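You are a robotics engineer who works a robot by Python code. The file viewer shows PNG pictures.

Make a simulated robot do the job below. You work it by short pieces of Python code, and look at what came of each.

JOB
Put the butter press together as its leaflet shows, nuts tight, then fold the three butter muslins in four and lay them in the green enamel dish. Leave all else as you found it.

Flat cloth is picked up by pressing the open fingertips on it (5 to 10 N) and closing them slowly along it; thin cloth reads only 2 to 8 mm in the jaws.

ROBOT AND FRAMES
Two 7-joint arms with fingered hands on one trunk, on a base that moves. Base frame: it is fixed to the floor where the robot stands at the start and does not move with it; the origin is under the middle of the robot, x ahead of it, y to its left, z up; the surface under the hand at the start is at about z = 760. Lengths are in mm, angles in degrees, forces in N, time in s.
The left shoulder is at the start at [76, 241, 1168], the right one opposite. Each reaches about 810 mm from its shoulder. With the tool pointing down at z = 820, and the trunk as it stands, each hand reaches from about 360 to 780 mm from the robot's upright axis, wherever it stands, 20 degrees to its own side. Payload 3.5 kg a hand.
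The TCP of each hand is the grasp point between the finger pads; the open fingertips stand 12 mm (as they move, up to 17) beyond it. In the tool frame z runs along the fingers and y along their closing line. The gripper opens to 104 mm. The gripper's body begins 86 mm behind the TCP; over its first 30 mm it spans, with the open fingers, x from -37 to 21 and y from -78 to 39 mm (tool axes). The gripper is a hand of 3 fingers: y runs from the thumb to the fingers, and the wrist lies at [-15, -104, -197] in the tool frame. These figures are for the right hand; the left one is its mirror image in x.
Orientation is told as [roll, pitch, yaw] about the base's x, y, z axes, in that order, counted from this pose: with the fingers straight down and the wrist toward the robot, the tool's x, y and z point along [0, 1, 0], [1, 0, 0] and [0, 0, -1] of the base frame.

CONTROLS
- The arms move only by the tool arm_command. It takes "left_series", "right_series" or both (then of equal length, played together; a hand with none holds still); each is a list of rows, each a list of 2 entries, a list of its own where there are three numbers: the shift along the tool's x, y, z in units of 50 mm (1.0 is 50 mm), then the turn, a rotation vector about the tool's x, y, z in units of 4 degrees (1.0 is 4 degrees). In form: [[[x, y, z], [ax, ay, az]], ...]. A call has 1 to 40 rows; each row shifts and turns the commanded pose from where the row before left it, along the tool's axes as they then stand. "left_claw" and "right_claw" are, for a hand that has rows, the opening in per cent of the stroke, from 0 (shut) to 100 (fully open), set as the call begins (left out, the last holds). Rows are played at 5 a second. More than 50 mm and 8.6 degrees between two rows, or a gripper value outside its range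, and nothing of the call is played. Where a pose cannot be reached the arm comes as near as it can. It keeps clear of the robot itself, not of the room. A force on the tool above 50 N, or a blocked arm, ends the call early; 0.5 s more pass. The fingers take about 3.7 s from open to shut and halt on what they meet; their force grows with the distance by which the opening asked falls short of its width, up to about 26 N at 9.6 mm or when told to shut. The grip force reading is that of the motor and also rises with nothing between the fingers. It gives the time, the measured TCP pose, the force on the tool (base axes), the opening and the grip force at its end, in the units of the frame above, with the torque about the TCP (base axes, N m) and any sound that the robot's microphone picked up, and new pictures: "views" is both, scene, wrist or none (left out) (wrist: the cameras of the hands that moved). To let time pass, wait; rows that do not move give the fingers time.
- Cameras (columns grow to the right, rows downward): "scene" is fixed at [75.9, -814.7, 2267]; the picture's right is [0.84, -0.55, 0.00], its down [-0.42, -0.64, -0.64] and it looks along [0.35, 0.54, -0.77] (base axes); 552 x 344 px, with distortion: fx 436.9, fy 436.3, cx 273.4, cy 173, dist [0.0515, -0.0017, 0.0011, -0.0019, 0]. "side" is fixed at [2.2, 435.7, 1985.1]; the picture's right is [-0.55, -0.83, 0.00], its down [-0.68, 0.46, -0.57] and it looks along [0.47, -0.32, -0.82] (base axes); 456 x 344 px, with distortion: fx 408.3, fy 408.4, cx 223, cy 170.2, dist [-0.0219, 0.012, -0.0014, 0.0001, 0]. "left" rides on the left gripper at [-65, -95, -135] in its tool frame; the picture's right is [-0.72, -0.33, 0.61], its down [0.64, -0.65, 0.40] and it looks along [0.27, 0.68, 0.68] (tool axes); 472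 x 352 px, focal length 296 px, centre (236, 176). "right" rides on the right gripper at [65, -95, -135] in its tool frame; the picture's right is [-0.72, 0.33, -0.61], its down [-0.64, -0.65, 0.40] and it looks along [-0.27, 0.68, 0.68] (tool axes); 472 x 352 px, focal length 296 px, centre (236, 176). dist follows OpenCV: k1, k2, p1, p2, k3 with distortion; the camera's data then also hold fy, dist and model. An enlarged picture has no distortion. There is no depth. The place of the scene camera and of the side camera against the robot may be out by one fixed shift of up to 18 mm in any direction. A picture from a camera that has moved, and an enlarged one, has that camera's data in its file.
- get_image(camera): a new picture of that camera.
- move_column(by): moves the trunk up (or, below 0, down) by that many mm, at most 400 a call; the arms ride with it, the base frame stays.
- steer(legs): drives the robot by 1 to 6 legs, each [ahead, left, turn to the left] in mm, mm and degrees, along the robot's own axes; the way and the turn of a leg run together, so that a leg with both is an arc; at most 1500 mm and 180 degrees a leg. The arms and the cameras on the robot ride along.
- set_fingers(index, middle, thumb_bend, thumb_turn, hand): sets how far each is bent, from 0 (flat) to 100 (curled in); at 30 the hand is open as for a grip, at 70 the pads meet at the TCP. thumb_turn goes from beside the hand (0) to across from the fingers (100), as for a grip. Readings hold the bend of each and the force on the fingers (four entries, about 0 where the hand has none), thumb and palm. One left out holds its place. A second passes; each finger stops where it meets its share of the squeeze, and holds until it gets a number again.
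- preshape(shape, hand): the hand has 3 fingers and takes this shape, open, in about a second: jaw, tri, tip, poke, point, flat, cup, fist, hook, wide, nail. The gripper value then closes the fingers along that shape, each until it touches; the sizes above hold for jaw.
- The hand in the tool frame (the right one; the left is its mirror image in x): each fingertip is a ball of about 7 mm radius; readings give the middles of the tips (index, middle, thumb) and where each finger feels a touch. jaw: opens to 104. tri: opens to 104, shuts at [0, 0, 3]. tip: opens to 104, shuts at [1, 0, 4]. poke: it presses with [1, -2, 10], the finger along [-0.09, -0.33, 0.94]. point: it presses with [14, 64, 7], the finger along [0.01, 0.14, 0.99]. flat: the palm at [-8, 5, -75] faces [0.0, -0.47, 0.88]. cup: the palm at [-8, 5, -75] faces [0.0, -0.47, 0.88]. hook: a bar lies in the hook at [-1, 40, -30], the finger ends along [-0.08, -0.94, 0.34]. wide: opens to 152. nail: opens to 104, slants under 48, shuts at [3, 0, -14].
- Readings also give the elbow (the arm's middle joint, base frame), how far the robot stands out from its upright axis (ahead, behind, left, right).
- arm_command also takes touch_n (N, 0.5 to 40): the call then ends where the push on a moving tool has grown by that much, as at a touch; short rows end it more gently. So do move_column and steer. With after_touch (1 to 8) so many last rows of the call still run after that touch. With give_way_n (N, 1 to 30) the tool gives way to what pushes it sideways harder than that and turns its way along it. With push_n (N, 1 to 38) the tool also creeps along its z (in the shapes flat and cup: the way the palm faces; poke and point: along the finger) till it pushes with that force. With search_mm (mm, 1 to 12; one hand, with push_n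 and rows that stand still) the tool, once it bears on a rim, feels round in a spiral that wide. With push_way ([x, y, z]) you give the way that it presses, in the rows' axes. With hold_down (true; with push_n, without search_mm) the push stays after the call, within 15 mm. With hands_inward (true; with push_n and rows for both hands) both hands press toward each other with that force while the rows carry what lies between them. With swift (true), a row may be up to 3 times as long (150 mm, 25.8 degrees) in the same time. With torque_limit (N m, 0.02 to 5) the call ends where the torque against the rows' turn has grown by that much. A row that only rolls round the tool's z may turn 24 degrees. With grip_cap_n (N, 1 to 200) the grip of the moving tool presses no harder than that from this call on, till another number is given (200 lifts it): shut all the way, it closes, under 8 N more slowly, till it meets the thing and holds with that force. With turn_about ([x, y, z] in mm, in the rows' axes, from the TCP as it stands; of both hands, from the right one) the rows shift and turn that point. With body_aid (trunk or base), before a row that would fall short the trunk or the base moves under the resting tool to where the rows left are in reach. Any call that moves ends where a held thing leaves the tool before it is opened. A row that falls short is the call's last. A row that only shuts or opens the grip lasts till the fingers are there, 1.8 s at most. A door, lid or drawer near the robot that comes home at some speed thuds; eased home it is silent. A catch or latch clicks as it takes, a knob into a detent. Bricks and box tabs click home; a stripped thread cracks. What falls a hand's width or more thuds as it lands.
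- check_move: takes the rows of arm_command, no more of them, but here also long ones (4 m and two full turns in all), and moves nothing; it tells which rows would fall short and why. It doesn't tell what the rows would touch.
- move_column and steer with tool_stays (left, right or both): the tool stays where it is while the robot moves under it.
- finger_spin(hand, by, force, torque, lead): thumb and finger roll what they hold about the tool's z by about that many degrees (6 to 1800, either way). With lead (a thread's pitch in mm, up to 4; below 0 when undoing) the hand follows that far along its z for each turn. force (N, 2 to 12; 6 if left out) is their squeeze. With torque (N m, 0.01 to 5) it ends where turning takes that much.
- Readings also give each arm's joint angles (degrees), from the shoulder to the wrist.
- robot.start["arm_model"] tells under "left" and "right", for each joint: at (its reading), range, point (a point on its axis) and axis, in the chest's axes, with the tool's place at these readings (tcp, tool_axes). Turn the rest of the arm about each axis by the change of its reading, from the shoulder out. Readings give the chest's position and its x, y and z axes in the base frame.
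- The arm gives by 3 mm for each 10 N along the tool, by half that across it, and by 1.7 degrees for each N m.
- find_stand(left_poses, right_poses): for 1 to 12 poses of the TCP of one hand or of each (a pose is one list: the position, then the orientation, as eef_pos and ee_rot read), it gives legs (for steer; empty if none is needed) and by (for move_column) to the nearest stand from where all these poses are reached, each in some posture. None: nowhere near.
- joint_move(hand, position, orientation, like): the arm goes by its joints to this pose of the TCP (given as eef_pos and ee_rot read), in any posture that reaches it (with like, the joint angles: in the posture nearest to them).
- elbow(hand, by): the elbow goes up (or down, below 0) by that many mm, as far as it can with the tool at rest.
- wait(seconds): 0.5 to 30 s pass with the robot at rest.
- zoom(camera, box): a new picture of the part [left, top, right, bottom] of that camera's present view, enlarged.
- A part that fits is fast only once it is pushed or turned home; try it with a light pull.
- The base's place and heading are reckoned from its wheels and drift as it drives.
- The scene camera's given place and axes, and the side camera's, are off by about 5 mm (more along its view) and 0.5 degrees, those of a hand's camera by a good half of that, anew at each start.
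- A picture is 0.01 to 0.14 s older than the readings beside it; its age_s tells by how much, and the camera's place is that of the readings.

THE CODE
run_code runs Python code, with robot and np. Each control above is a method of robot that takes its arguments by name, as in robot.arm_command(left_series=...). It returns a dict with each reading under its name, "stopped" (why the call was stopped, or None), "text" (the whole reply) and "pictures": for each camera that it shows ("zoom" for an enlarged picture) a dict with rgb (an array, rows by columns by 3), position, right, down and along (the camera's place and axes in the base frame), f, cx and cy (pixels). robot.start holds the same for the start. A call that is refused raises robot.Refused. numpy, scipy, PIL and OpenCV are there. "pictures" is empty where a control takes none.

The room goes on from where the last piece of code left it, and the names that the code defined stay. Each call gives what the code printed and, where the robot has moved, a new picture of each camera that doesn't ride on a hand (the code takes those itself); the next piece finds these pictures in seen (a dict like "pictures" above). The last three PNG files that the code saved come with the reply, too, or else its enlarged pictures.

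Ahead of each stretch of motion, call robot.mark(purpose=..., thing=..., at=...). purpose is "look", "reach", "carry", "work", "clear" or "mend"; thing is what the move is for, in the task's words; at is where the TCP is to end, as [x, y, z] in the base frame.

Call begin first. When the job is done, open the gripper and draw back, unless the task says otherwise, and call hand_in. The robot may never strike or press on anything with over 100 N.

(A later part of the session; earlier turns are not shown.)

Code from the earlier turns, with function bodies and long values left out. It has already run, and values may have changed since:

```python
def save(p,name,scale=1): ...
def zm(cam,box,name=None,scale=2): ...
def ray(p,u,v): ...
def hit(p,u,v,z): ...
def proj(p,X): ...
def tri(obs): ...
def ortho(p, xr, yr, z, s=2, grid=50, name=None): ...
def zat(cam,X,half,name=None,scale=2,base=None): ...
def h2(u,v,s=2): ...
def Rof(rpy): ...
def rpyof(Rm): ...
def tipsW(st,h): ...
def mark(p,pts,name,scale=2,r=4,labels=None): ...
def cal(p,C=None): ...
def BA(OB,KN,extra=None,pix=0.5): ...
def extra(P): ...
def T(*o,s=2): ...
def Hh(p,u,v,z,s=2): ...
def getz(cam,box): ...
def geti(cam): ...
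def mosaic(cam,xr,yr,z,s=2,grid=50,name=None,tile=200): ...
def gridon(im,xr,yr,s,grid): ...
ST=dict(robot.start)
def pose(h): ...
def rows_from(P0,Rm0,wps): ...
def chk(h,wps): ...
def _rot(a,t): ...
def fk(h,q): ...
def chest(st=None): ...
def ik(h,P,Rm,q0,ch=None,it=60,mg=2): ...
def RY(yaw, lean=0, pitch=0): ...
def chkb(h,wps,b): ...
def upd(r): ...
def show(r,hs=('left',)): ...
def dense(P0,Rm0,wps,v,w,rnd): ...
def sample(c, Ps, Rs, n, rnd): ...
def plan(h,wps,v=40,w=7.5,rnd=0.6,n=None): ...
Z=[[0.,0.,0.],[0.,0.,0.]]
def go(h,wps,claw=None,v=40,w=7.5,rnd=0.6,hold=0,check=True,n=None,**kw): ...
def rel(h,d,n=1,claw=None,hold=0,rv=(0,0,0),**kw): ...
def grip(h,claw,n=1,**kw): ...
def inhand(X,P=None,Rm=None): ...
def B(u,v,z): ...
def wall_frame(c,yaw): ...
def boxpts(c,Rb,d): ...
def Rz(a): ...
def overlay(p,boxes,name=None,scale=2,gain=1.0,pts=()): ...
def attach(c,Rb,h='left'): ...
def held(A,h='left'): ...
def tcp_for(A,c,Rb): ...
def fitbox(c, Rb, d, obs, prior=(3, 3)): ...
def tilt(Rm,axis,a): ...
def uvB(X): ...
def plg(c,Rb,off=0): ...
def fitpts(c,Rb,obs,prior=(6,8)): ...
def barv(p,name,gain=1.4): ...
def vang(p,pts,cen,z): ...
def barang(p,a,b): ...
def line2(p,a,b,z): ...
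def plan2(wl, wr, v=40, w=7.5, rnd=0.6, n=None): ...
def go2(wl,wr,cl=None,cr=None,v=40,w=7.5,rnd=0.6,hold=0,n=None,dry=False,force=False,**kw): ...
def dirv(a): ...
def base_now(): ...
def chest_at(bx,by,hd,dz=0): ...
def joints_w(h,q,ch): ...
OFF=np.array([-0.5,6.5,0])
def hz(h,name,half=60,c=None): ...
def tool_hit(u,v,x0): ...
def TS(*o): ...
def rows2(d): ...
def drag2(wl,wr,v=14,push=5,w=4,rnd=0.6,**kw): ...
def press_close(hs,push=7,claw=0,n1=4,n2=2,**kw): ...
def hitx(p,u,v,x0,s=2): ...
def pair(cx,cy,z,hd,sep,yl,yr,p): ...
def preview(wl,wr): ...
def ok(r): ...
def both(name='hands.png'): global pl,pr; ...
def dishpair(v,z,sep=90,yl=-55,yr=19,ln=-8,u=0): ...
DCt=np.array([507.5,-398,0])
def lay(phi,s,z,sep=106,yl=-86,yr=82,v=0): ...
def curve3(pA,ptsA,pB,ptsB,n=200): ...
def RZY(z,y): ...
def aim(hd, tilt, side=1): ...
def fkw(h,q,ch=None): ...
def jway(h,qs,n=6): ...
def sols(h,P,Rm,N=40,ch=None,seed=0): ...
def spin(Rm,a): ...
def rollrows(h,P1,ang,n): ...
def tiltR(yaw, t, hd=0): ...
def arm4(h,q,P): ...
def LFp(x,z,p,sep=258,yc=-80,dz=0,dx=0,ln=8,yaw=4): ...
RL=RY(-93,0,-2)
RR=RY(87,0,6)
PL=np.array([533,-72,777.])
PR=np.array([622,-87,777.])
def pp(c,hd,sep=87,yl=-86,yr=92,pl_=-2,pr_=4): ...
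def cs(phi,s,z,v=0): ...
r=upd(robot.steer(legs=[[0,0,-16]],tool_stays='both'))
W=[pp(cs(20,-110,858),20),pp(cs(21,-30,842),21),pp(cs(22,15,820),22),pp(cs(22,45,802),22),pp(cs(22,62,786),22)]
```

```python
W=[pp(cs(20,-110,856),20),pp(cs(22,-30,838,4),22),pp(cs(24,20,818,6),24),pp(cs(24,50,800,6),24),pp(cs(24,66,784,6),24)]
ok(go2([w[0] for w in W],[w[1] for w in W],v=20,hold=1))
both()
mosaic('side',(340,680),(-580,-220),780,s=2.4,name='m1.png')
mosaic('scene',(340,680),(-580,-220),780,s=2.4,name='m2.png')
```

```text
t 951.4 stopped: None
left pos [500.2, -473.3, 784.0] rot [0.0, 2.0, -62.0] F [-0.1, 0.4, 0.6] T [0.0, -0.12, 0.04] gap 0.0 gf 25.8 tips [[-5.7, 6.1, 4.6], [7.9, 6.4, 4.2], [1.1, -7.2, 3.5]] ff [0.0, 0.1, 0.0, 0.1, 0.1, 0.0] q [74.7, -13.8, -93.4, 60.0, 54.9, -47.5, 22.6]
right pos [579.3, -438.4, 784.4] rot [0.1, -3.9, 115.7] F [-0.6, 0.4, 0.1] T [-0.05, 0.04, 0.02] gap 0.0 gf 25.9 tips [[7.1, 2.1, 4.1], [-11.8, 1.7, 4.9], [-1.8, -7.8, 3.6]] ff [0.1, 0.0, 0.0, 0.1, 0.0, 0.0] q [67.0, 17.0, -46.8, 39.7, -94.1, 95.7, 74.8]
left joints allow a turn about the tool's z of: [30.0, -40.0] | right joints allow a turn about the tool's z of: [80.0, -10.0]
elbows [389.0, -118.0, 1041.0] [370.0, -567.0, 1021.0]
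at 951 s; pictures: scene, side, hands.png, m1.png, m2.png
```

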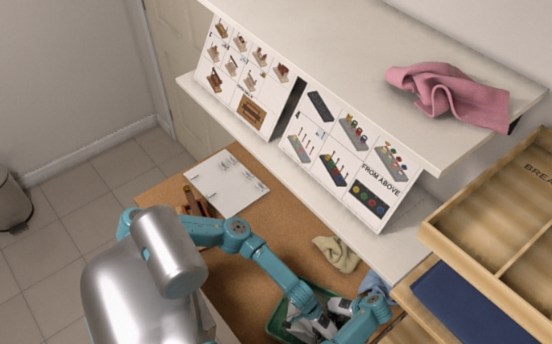

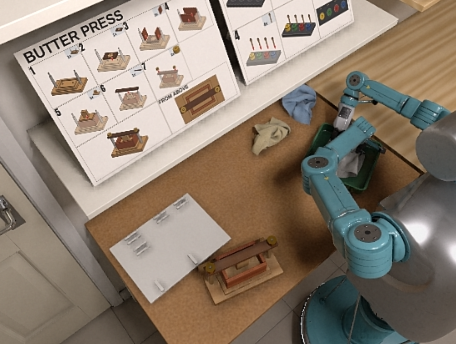

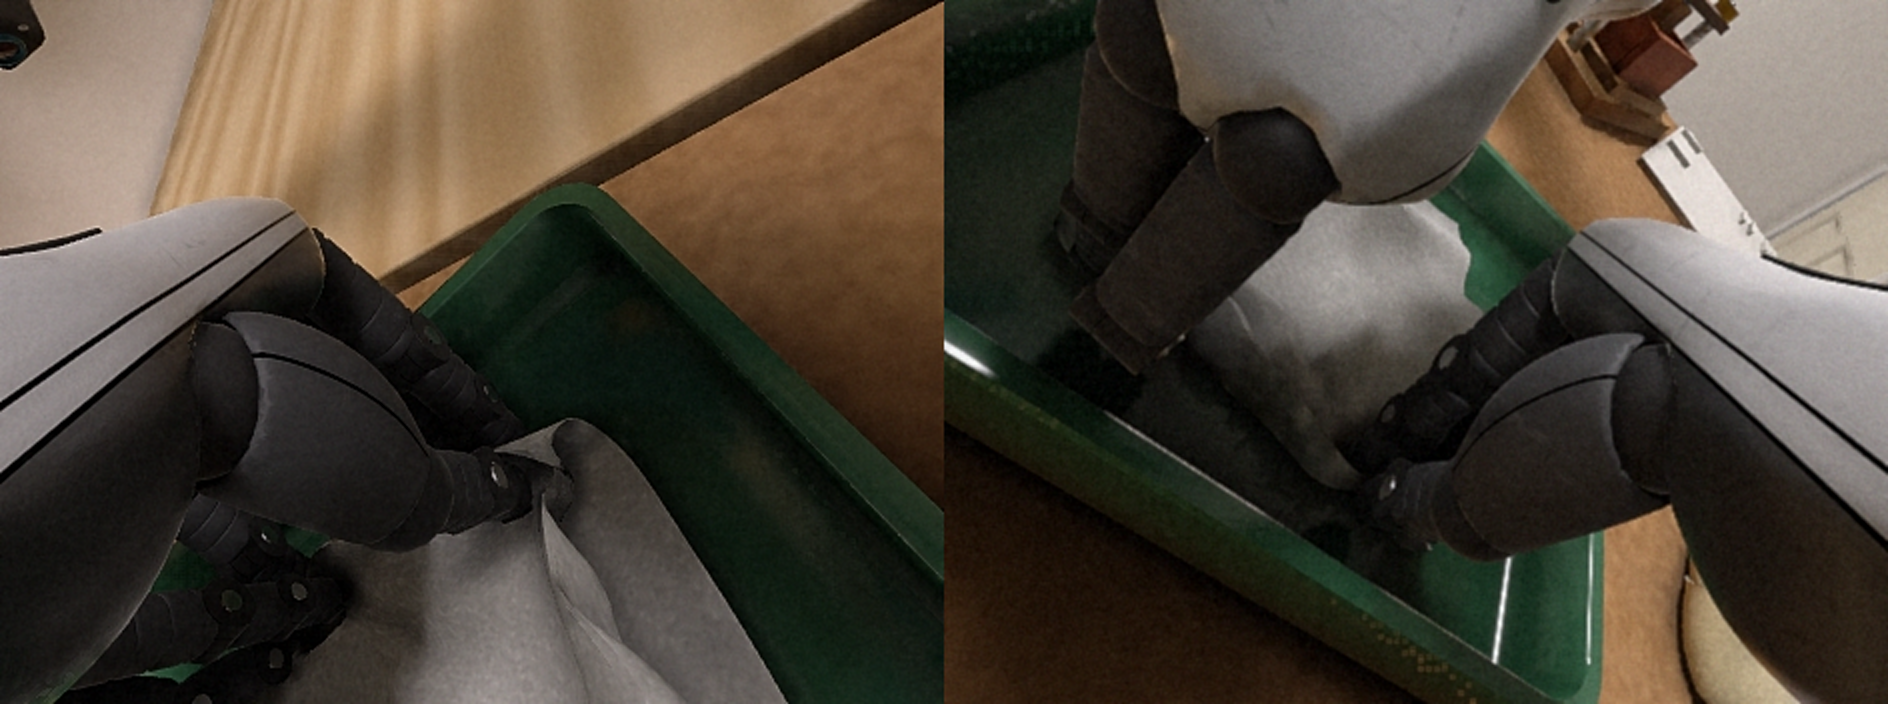

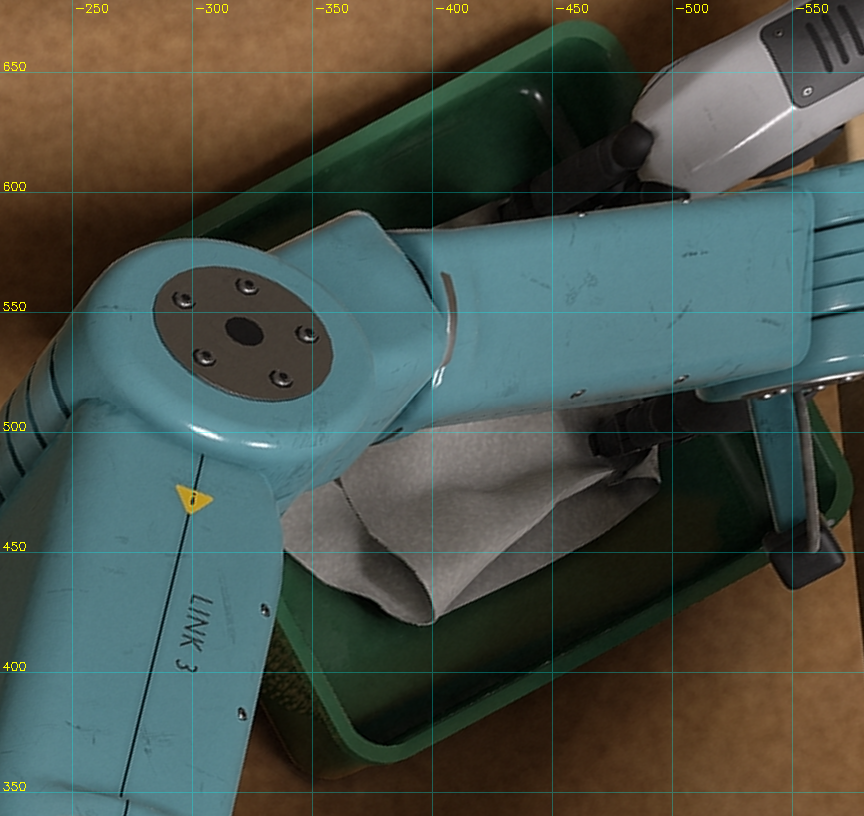

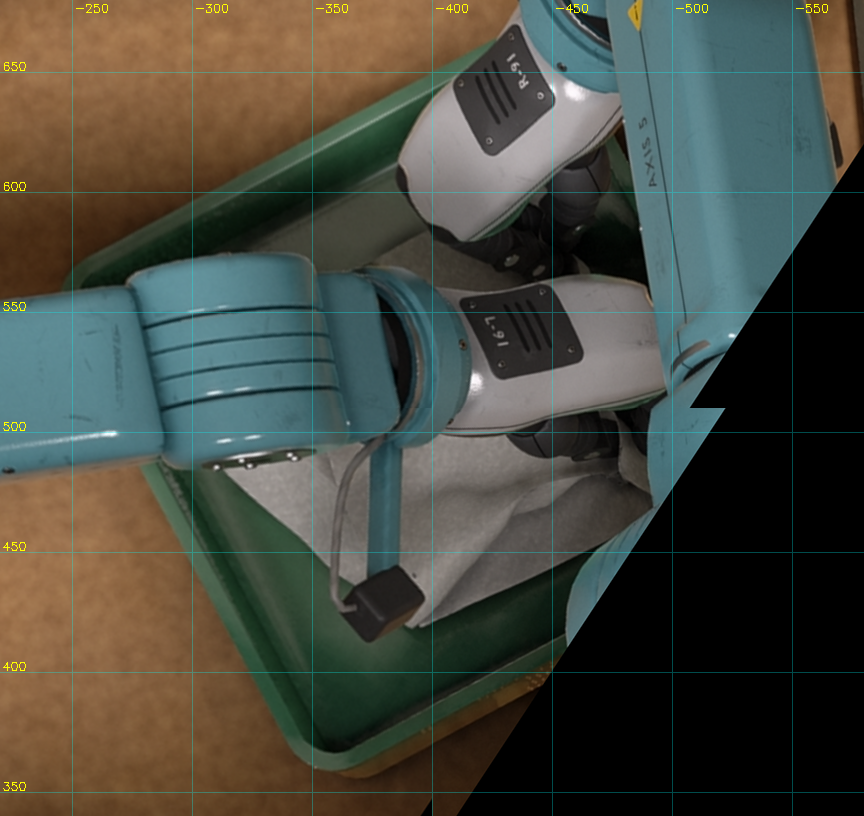

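```python
robot.mark(purpose='clear',thing='grey butter muslin',at=[470,-330,890])
r=upd(robot.arm_command(left_series=[Z],right_series=[Z],left_claw=26,right_claw=26)); show(r,('left','right'))
Pl,Rl=pose('left'); Pr,Rr=pose('right')
wl=[(Pl+[0,2,40],Rl),(np.array([470,-330,890.]),RY(-62,0,0))]
wr=[(Pr+[0,2,40],Rr),(np.array([600,-420,895.]),RY(105,0,4))]
ok(go2(wl,wr,v=30,hold=1))
both()
mosaic('side',(340,680),(-580,-220),775,s=2.4,name='m1.png')
mosaic('scene',(340,680),(-580,-220),775,s=2.4,name='m2.png')
```

```text
t 952.7 stopped: None
left pos [500.0, -473.2, 784.0] rot [0.0, 2.0, -62.0] F [-0.5, 0.7, 0.6] T [-0.03, -0.05, 0.02] gap 26.6 gf 0.0 tips [[-6.4, 19.9, 3.7], [10.8, 20.8, 3.6], [-0.2, -20.8, 2.8]] ff [0.1, 0.4, 0.1, 0.1, 0.0, 0.1] q [74.7, -13.7, -93.5, 60.2, 54.8, -47.5, 22.8]
right pos [579.3, -438.5, 784.4] rot [0.1, -3.9, 115.8] F [0.3, 0.5, 0.3] T [-0.07, 0.02, 0.05] gap 29.0 gf 0.1 tips [[6.3, 20.8, 3.6], [-11.2, 20.9, 3.9], [-0.3, -21.5, 3.2]] ff [0.0, 0.0, 0.0, 0.0, 0.0, 0.0] q [67.0, 17.0, -46.8, 39.7, -94.1, 95.8, 74.8]
left_mean force: [-0.58, 0.73, 0.44] | left_touch: [-, [12.2, 49.1, -16.7], -] | right_mean force: [-0.11, 0.39, 0.18] | left joints allow a turn about the tool's z of: [30.0, -40.0] | right joints allow a turn about the tool's z of: [80.0, -10.0]
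t 955.5 stopped: None
left pos [469.9, -329.8, 890.5] rot [0.1, 0.1, -61.9] F [-0.3, -0.3, -0.2] T [0.06, -0.03, 0.04] gap 26.6 gf 0.1 tips [[-6.4, 19.9, 3.7], [10.9, 19.9, 4.3], [-0.2, -20.8, 2.8]] ff [0.1, 0.0, 0.0, 0.1, 0.0, 0.0] q [83.2, 18.4, -87.1, 109.7, 54.1, -61.9, 35.7]
right pos [599.4, -420.1, 894.5] rot [0.0, -4.1, 105.1] F [-0.2, -0.6, -0.1] T [0.09, -0.03, -0.03] gap 28.3 gf 0.1 tips [[6.3, 20.8, 3.6], [-11.2, 20.9, 3.9], [0.1, -20.8, 3.1]] ff [0.0, 0.0, 0.0, 0.1, 0.0, 0.1] q [71.6, 21.5, -43.0, 56.4, -90.5, 97.5, 99.2]
left joints allow a turn about the tool's z of: [140.0, -150.0] | right joints allow a turn about the tool's z of: [60.0, -30.0]
elbows [420.0, 49.0, 1081.0] [374.0, -591.0, 1046.0]
at 956 s; pictures: scene, side, hands.png, m1.png, m2.png
```

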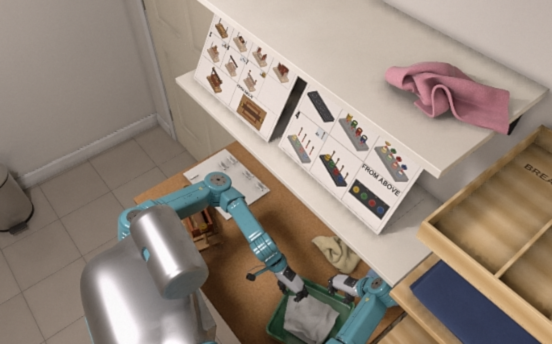

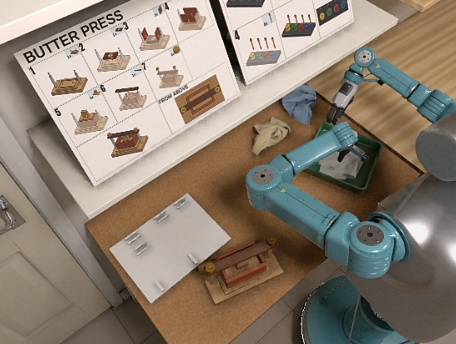

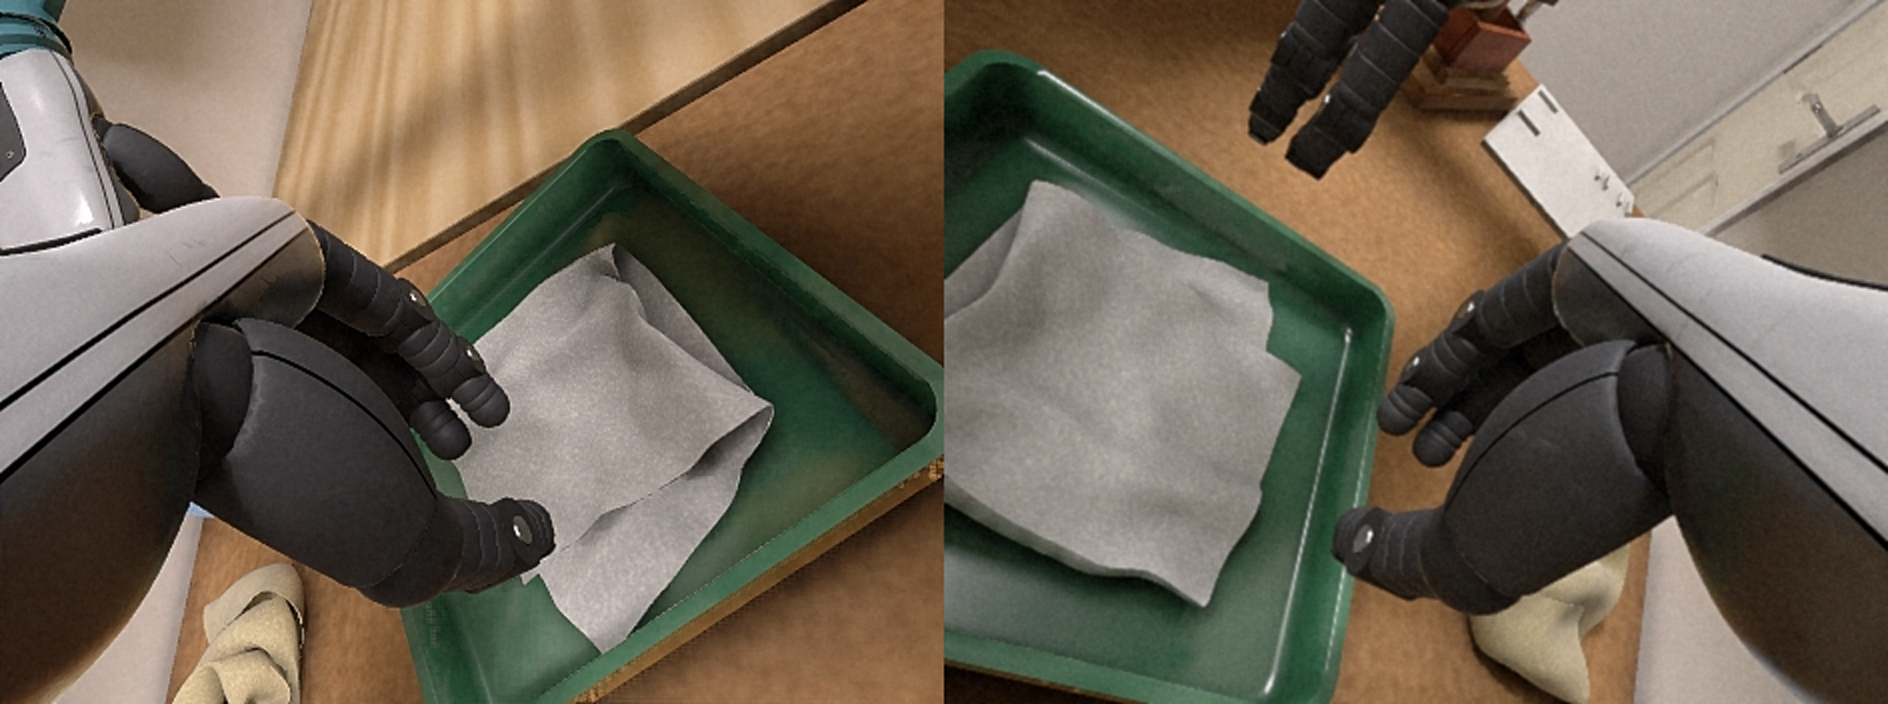

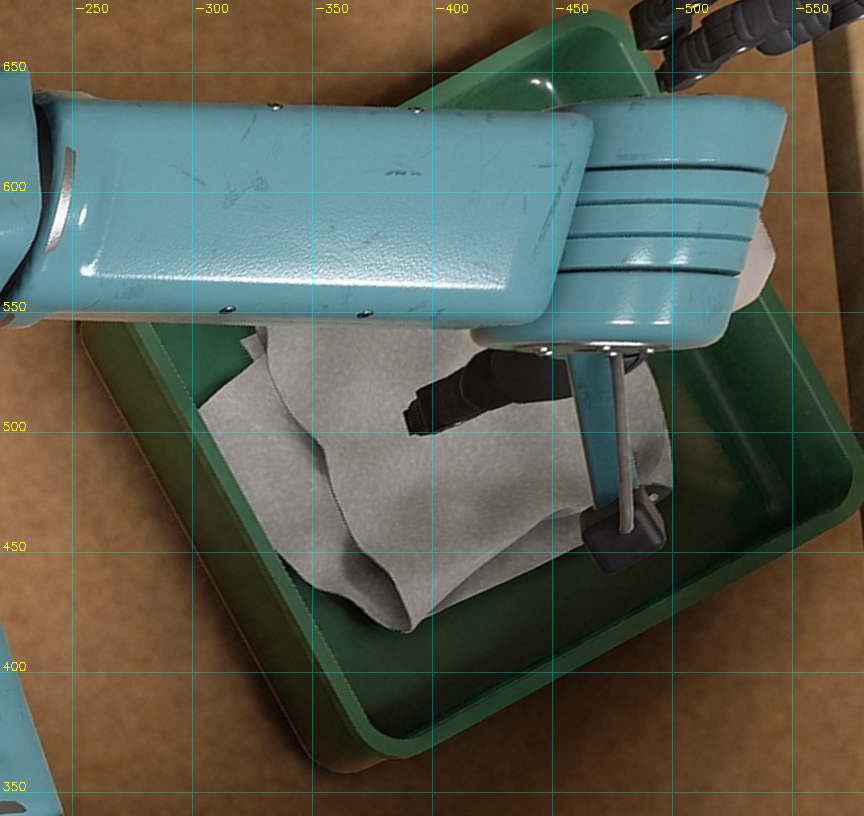

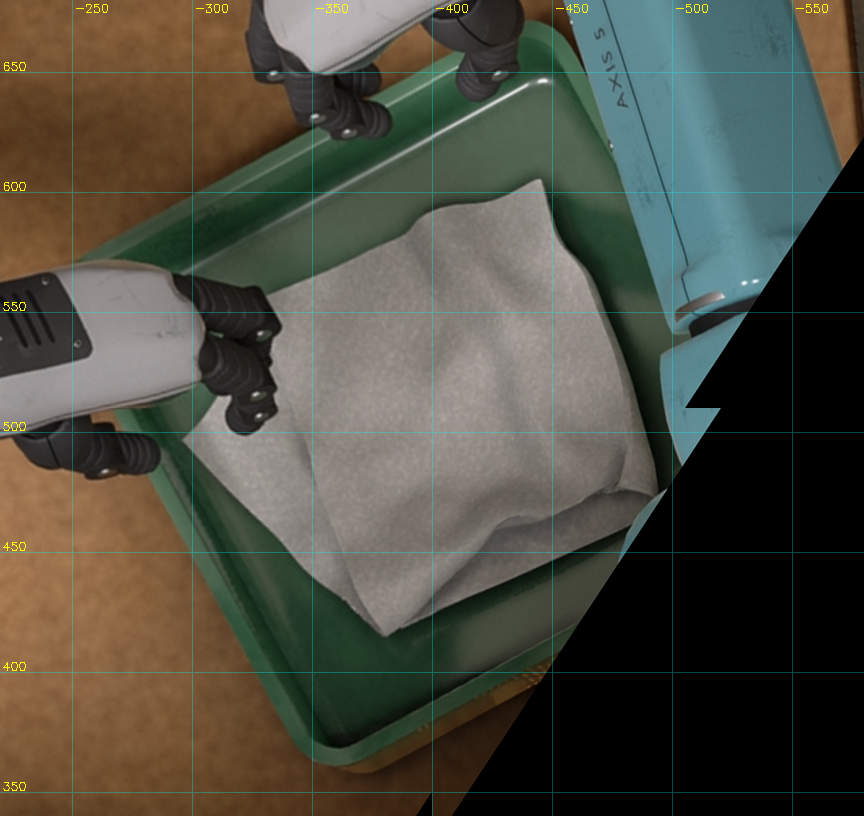

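```python
zr=hz('right','zr.png',60,c=(520,-315,772))
zl=hz('left','zl.png',70,c=(505,-315,772))
zs=zat('side',np.array([515,-330,772.]),20,'zs.png'); zs['cam']='side'
```

```text
at 956 s; pictures: zr.png, zl.png, zs.png
```

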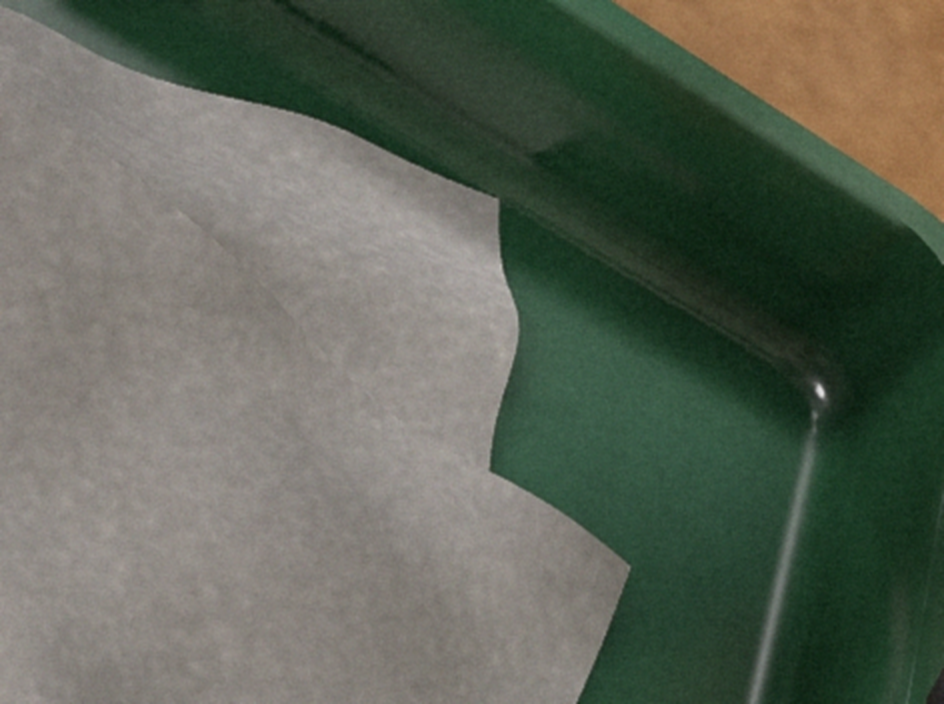

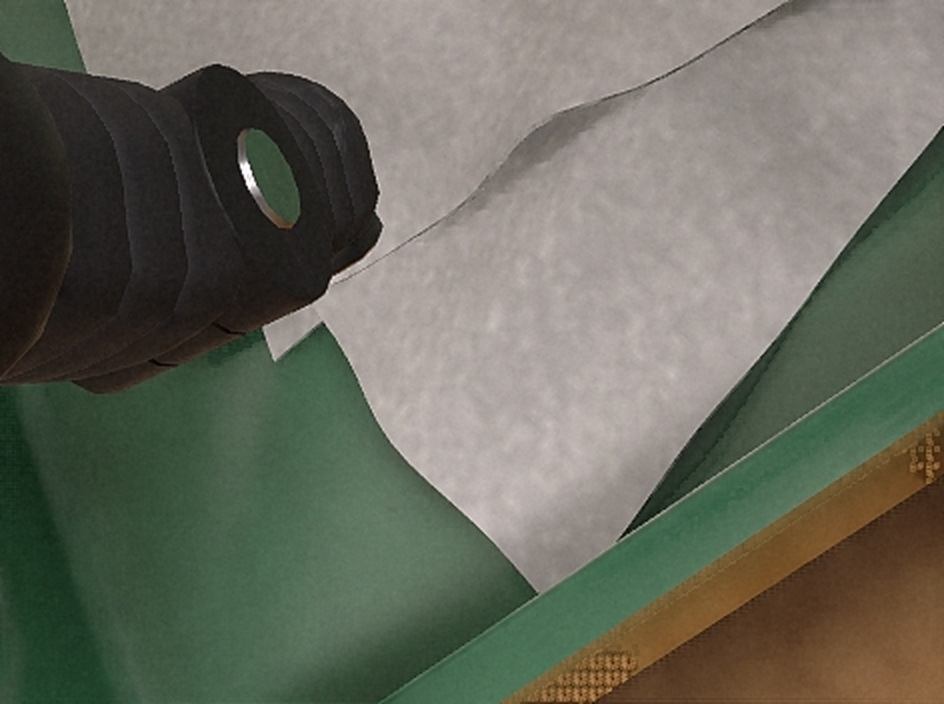

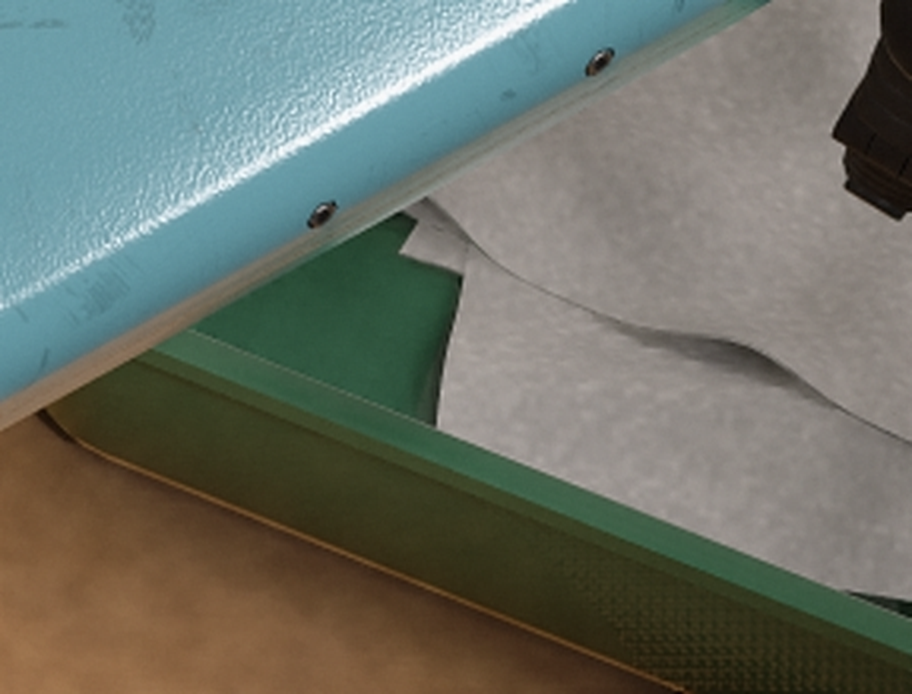

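```python
zc=zat('scene',np.array([505,-315,772.]),16,'zc.png'); zc['cam']='scene'
for uv in [(498,198),(519,320),(490,471),(630,567),(330,122),(170,82)]:
    print(uv,[Hh(zr,*uv,z).round(0).tolist() for z in (766,772,778)])
print([ (Hh(zs,*uv,768)+OFF).round(0).tolist() for uv in [(400,252),(403,212),(465,270),(437,425),(735,342)]])
print(Hh(zl,275,361,768).round(0))
```

```text
(498, 198) [[501.0, -286.0, 766.0], [502.0, -292.0, 772.0], [504.0, -298.0, 778.0]]
(519, 320) [[518.0, -299.0, 766.0], [519.0, -304.0, 772.0], [521.0, -310.0, 778.0]]
(490, 471) [[535.0, -321.0, 766.0], [535.0, -326.0, 772.0], [536.0, -331.0, 778.0]]
(630, 567) [[557.0, -312.0, 766.0], [558.0, -317.0, 772.0], [558.0, -323.0, 778.0]]
(330, 122) [[480.0, -303.0, 766.0], [482.0, -308.0, 772.0], [483.0, -314.0, 778.0]]
(170, 82) [[465.0, -321.0, 766.0], [467.0, -326.0, 772.0], [470.0, -331.0, 778.0]]
[[540.0, -318.0, 768.0], [546.0, -324.0, 768.0], [532.0, -325.0, 768.0], [512.0, -301.0, 768.0], [497.0, -351.0, 768.0]]
[ 539. -315.  768.]
at 956 s; pictures: zc.png
```

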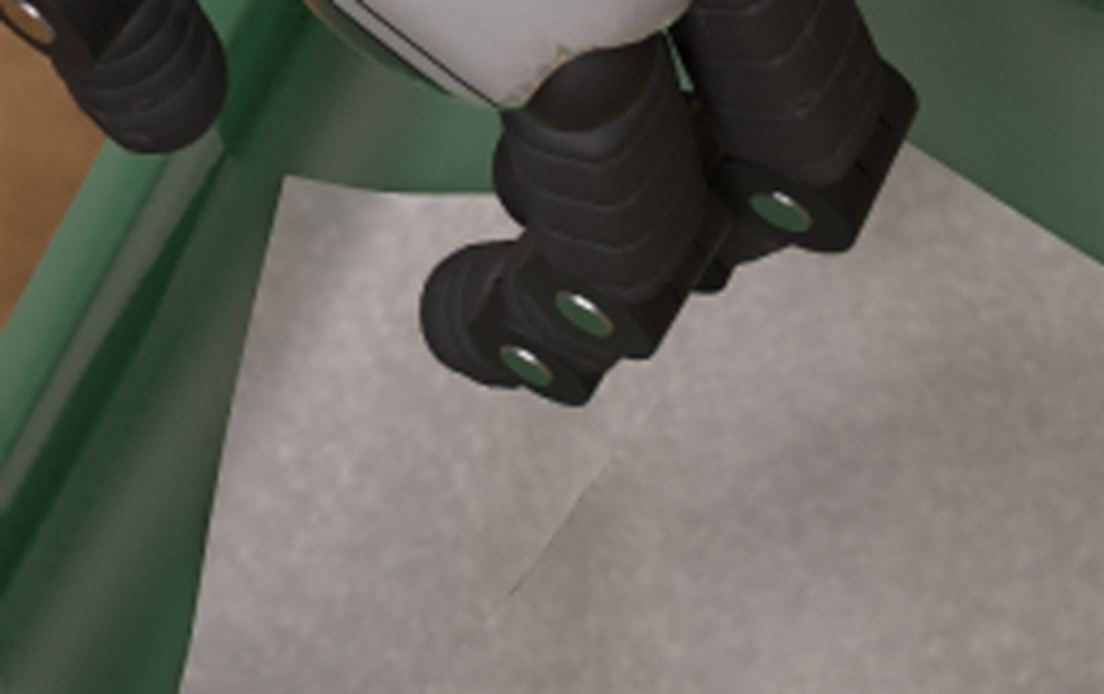

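```python
print(TS((zr,498,198),(zc,284,177)))
Rm=RY(10,0,0); P=np.array([488.5,-313,783.])
wl=[(np.array([482,-318,835.]),RY(-10)),(P,Rm)]
preview(wl+[(P+[25,-12,-5],Rm)],None)
robot.mark(purpose='mend',thing='grey butter muslin',at=[513,-325,778])
ok(go('left',wl,claw=9,v=25,w=8.2))
zr=hz('right','zr.png',70,c=(505,-310,772))
for h in ('left',):
    P_,R_=pose(h); print(h,(P_+np.array(ST[h+'_fingertips'])@R_.T).round(1).tolist())
```

```text
(array([ 499.8, -285.5,  764.2]), array([1., 1.]))
left [ 482. -318.  835.] [ 71.   8. -89. 106.  26. -94.  86.] 0.1 0.0 [[402.0, -6.0, 1020.0], [382.0, -285.0, 1032.0]]
left [ 488. -313.  783.] [  65.    2.  -90.   94.   19. -100.  101.] 0.0 0.0 [[381.0, -37.0, 989.0], [383.0, -316.0, 980.0]]
left [ 514. -325.  778.] [ 66.  -1. -89.  87.  20. -95.  98.] 0.0 0.0 [[383.0, -50.0, 994.0], [408.0, -328.0, 975.0]]
t 958.2 stopped: None
left pos [488.7, -313.8, 782.0] rot [-0.2, 0.0, 9.9] F [-0.3, -0.1, 0.8] T [0.05, 0.01, 0.03] gap 9.7 gf 0.1 tips [[-5.9, 12.6, 4.6], [11.1, 11.9, 3.6], [0.4, -13.0, 2.6]] ff [0.0, 0.0, 0.0, 0.0, 0.0, 0.0] q [64.1, 1.9, -89.6, 94.3, 18.5, -99.6, 100.3]
left joints allow a turn about the tool's z of: [90.0, -70.0]
left [[502.1, -317.5, 777.4], [498.5, -300.8, 778.4], [475.8, -315.6, 779.4]]
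at 958 s; pictures: scene, side, zr.png
```

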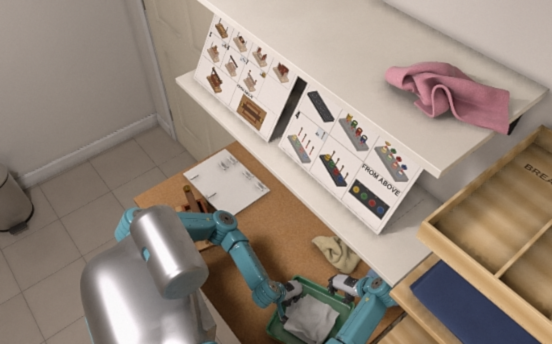

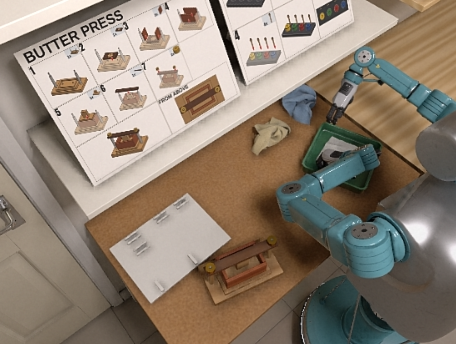

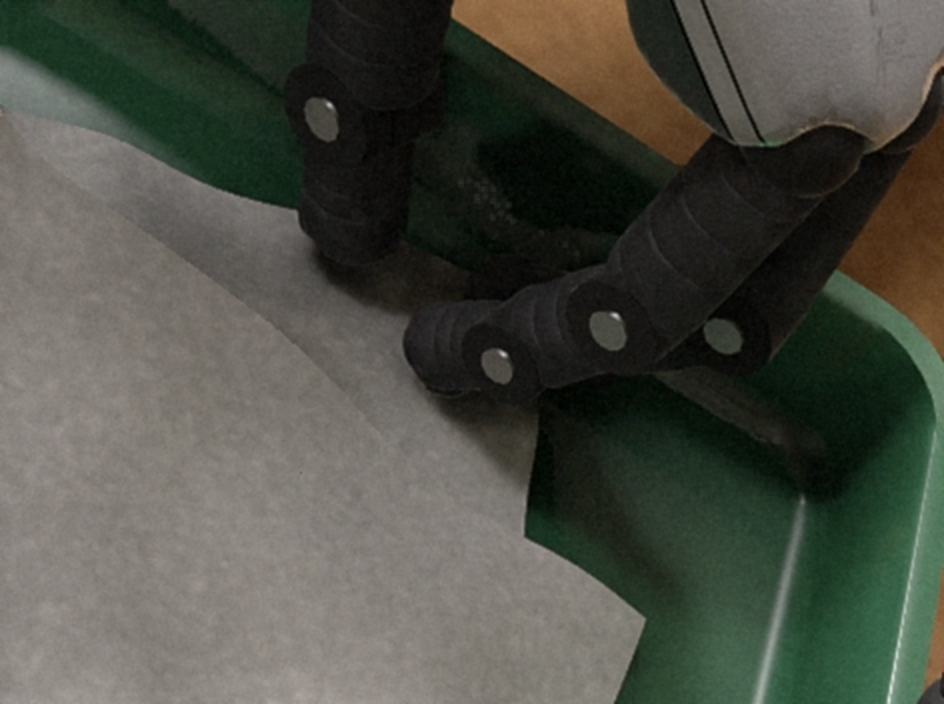

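```python
r=upd(robot.arm_command(left_series=[Z]*5,push_n=2.5)); show(r,('left',))
P_,R_=pose('left')
rows=plan('left',[(P_+[25,-13,0],R_)],6,4,0.6,None)
r=upd(robot.arm_command(left_series=rows,push_n=2.5)); show(r,('left',))
zr=hz('right','zr.png',70,c=(515,-315,772))
zl=hz('left','zl.png',90)
```

```text
t 959.5 stopped: None
left pos [489.1, -313.5, 779.3] rot [-0.2, 0.0, 9.7] F [-0.1, -0.1, 0.5] T [0.02, 0.01, 0.0] gap 9.7 gf 0.1 tips [[-5.9, 12.6, 4.6], [11.1, 11.9, 3.6], [0.4, -13.0, 2.6]] ff [0.1, 0.0, 0.0, 0.1, 0.0, 0.0] q [64.0, 2.0, -89.7, 94.1, 18.3, -99.2, 100.2]
left_mean force: [-0.22, -0.15, 0.71] | right_mean force: [-0.06, -0.27, -0.01] | left joints allow a turn about the tool's z of: [90.0, -70.0]
t 961.6 stopped: None
left pos [514.1, -327.0, 777.1] rot [-0.3, 0.0, 9.7] F [-1.3, 0.7, 3.6] T [-0.03, -0.1, -0.03] gap 9.2 gf 0.0 tips [[-5.1, 10.8, 4.0], [11.1, 11.9, 3.6], [0.4, -13.0, 2.6]] ff [0.0, 0.1, 0.1, 0.0, 0.0, 0.0] q [64.9, -0.8, -88.4, 86.4, 18.7, -94.9, 97.4]
left joints allow a turn about the tool's z of: [90.0, -50.0]
at 962 s; pictures: scene, side, zr.png, zl.png
```

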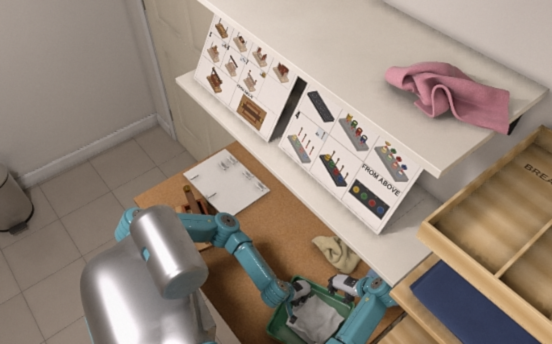

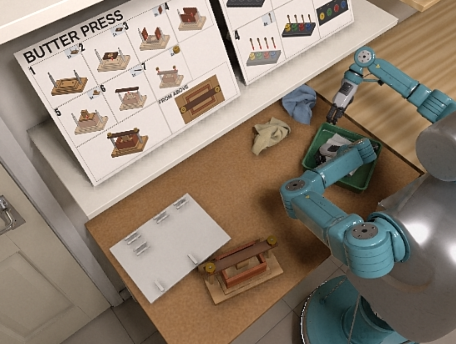

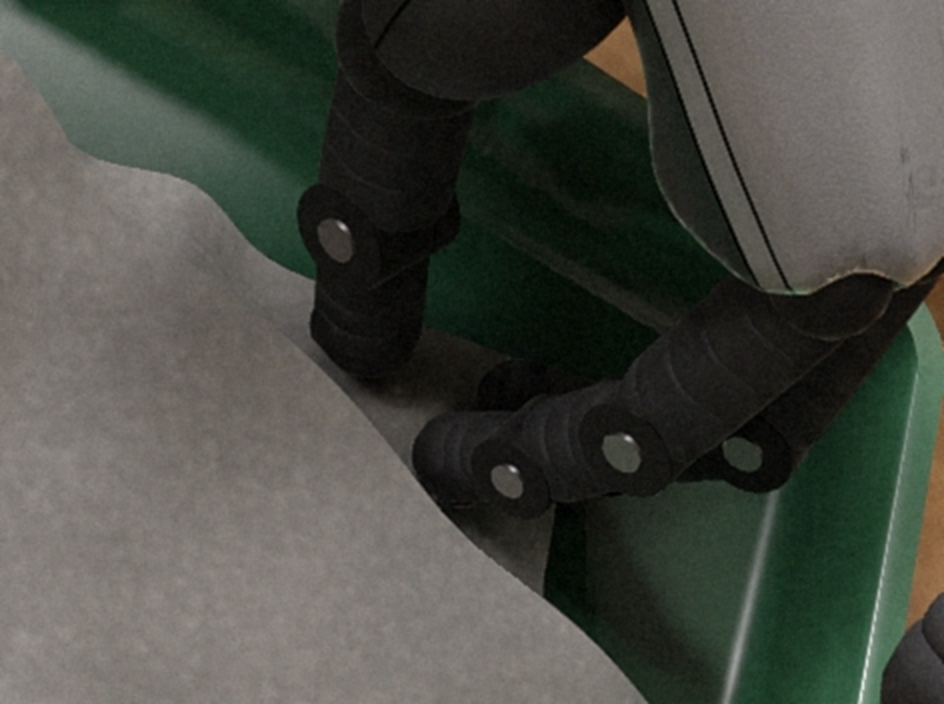

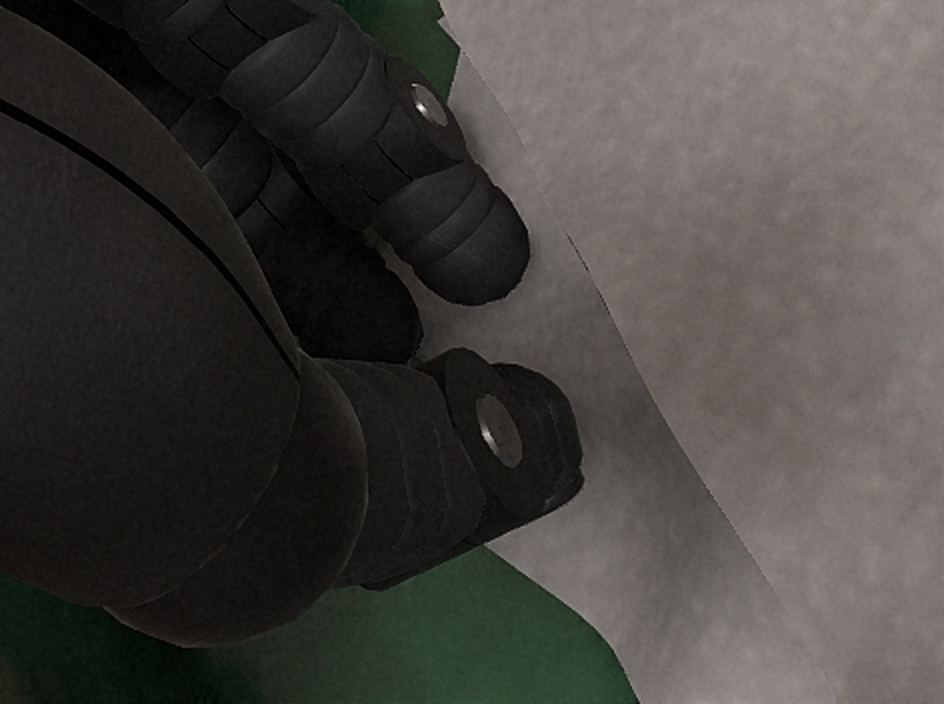

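```python
zs=zat('side',np.array([760,-250,780.]),38,'zs.png'); zs['cam']='side'
zc=zat('scene',np.array([750,-250,780.]),42,'zc.png'); zc['cam']='scene'
zr=hz('right','zr.png',70,c=(720,-230,780))
```

```text
at 962 s; pictures: zs.png, zc.png, zr.png
```

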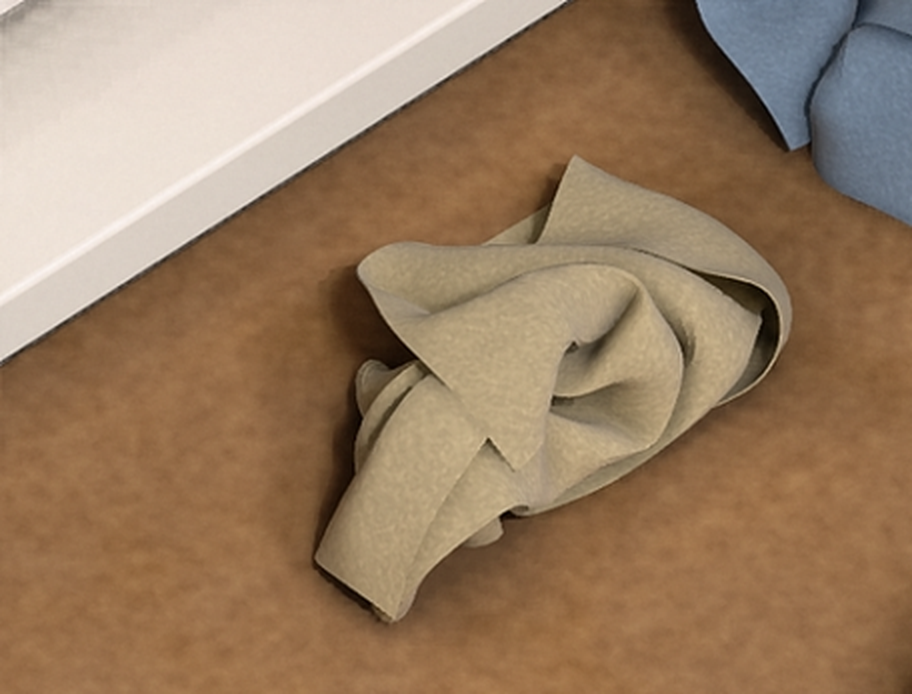

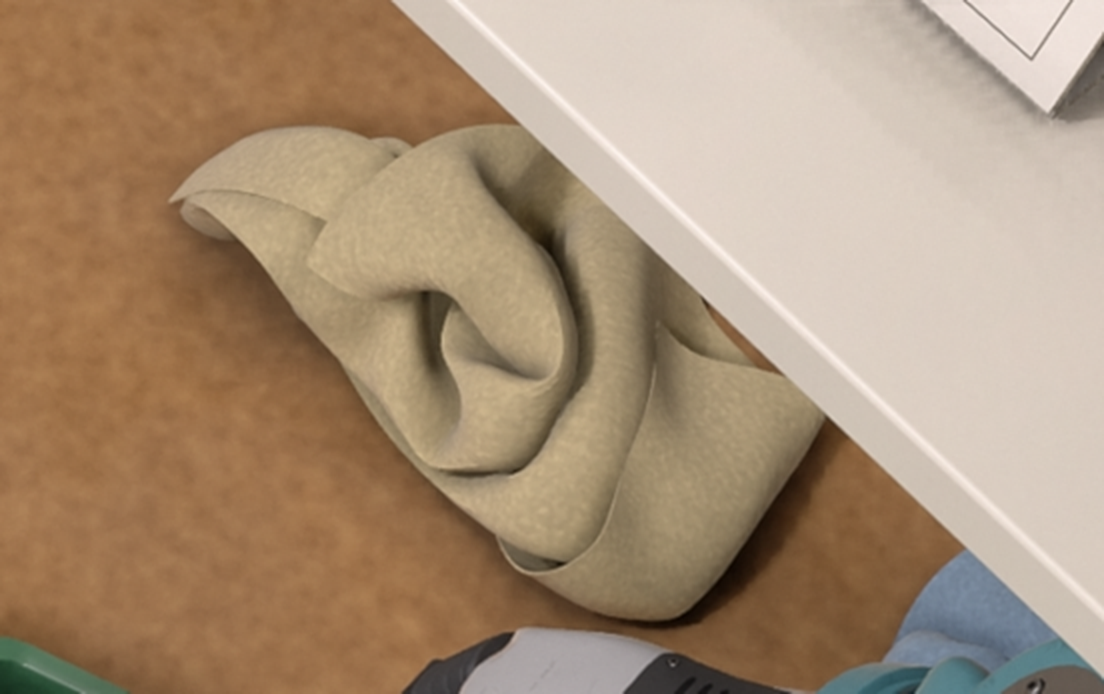

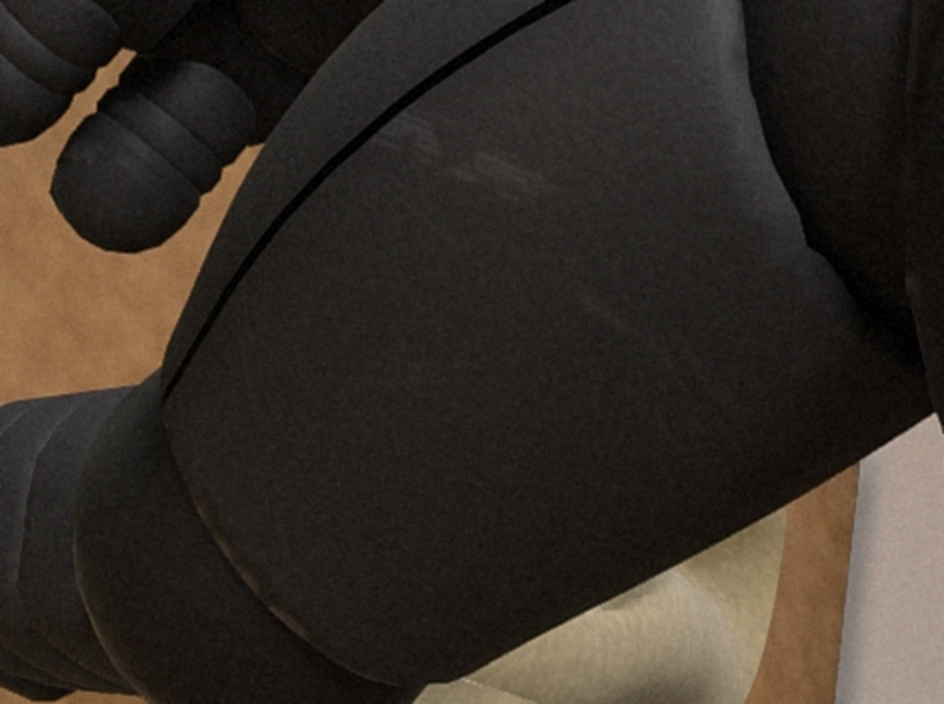

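```python
print('C1',TS((zs,516,471),(zc,308,265)),'C2',TS((zs,395,622),(zc,168,203)))
z1=zat('side',np.array([725,-200,790.]),18,'z1.png'); z1['cam']='side'
z2=zat('side',np.array([765,-280,790.]),22,'z2.png'); z2['cam']='side'
z3=zat('scene',np.array([725,-205,790.]),22,'z3.png'); z3['cam']='scene'
```

```text
C1 (array([ 701.7, -206.3,  799. ]), array([0.1, 0.1])) C2 (array([ 691.9, -155.3,  770.4]), array([0.2, 0.2]))
at 962 s; pictures: z1.png, z2.png, z3.png
```

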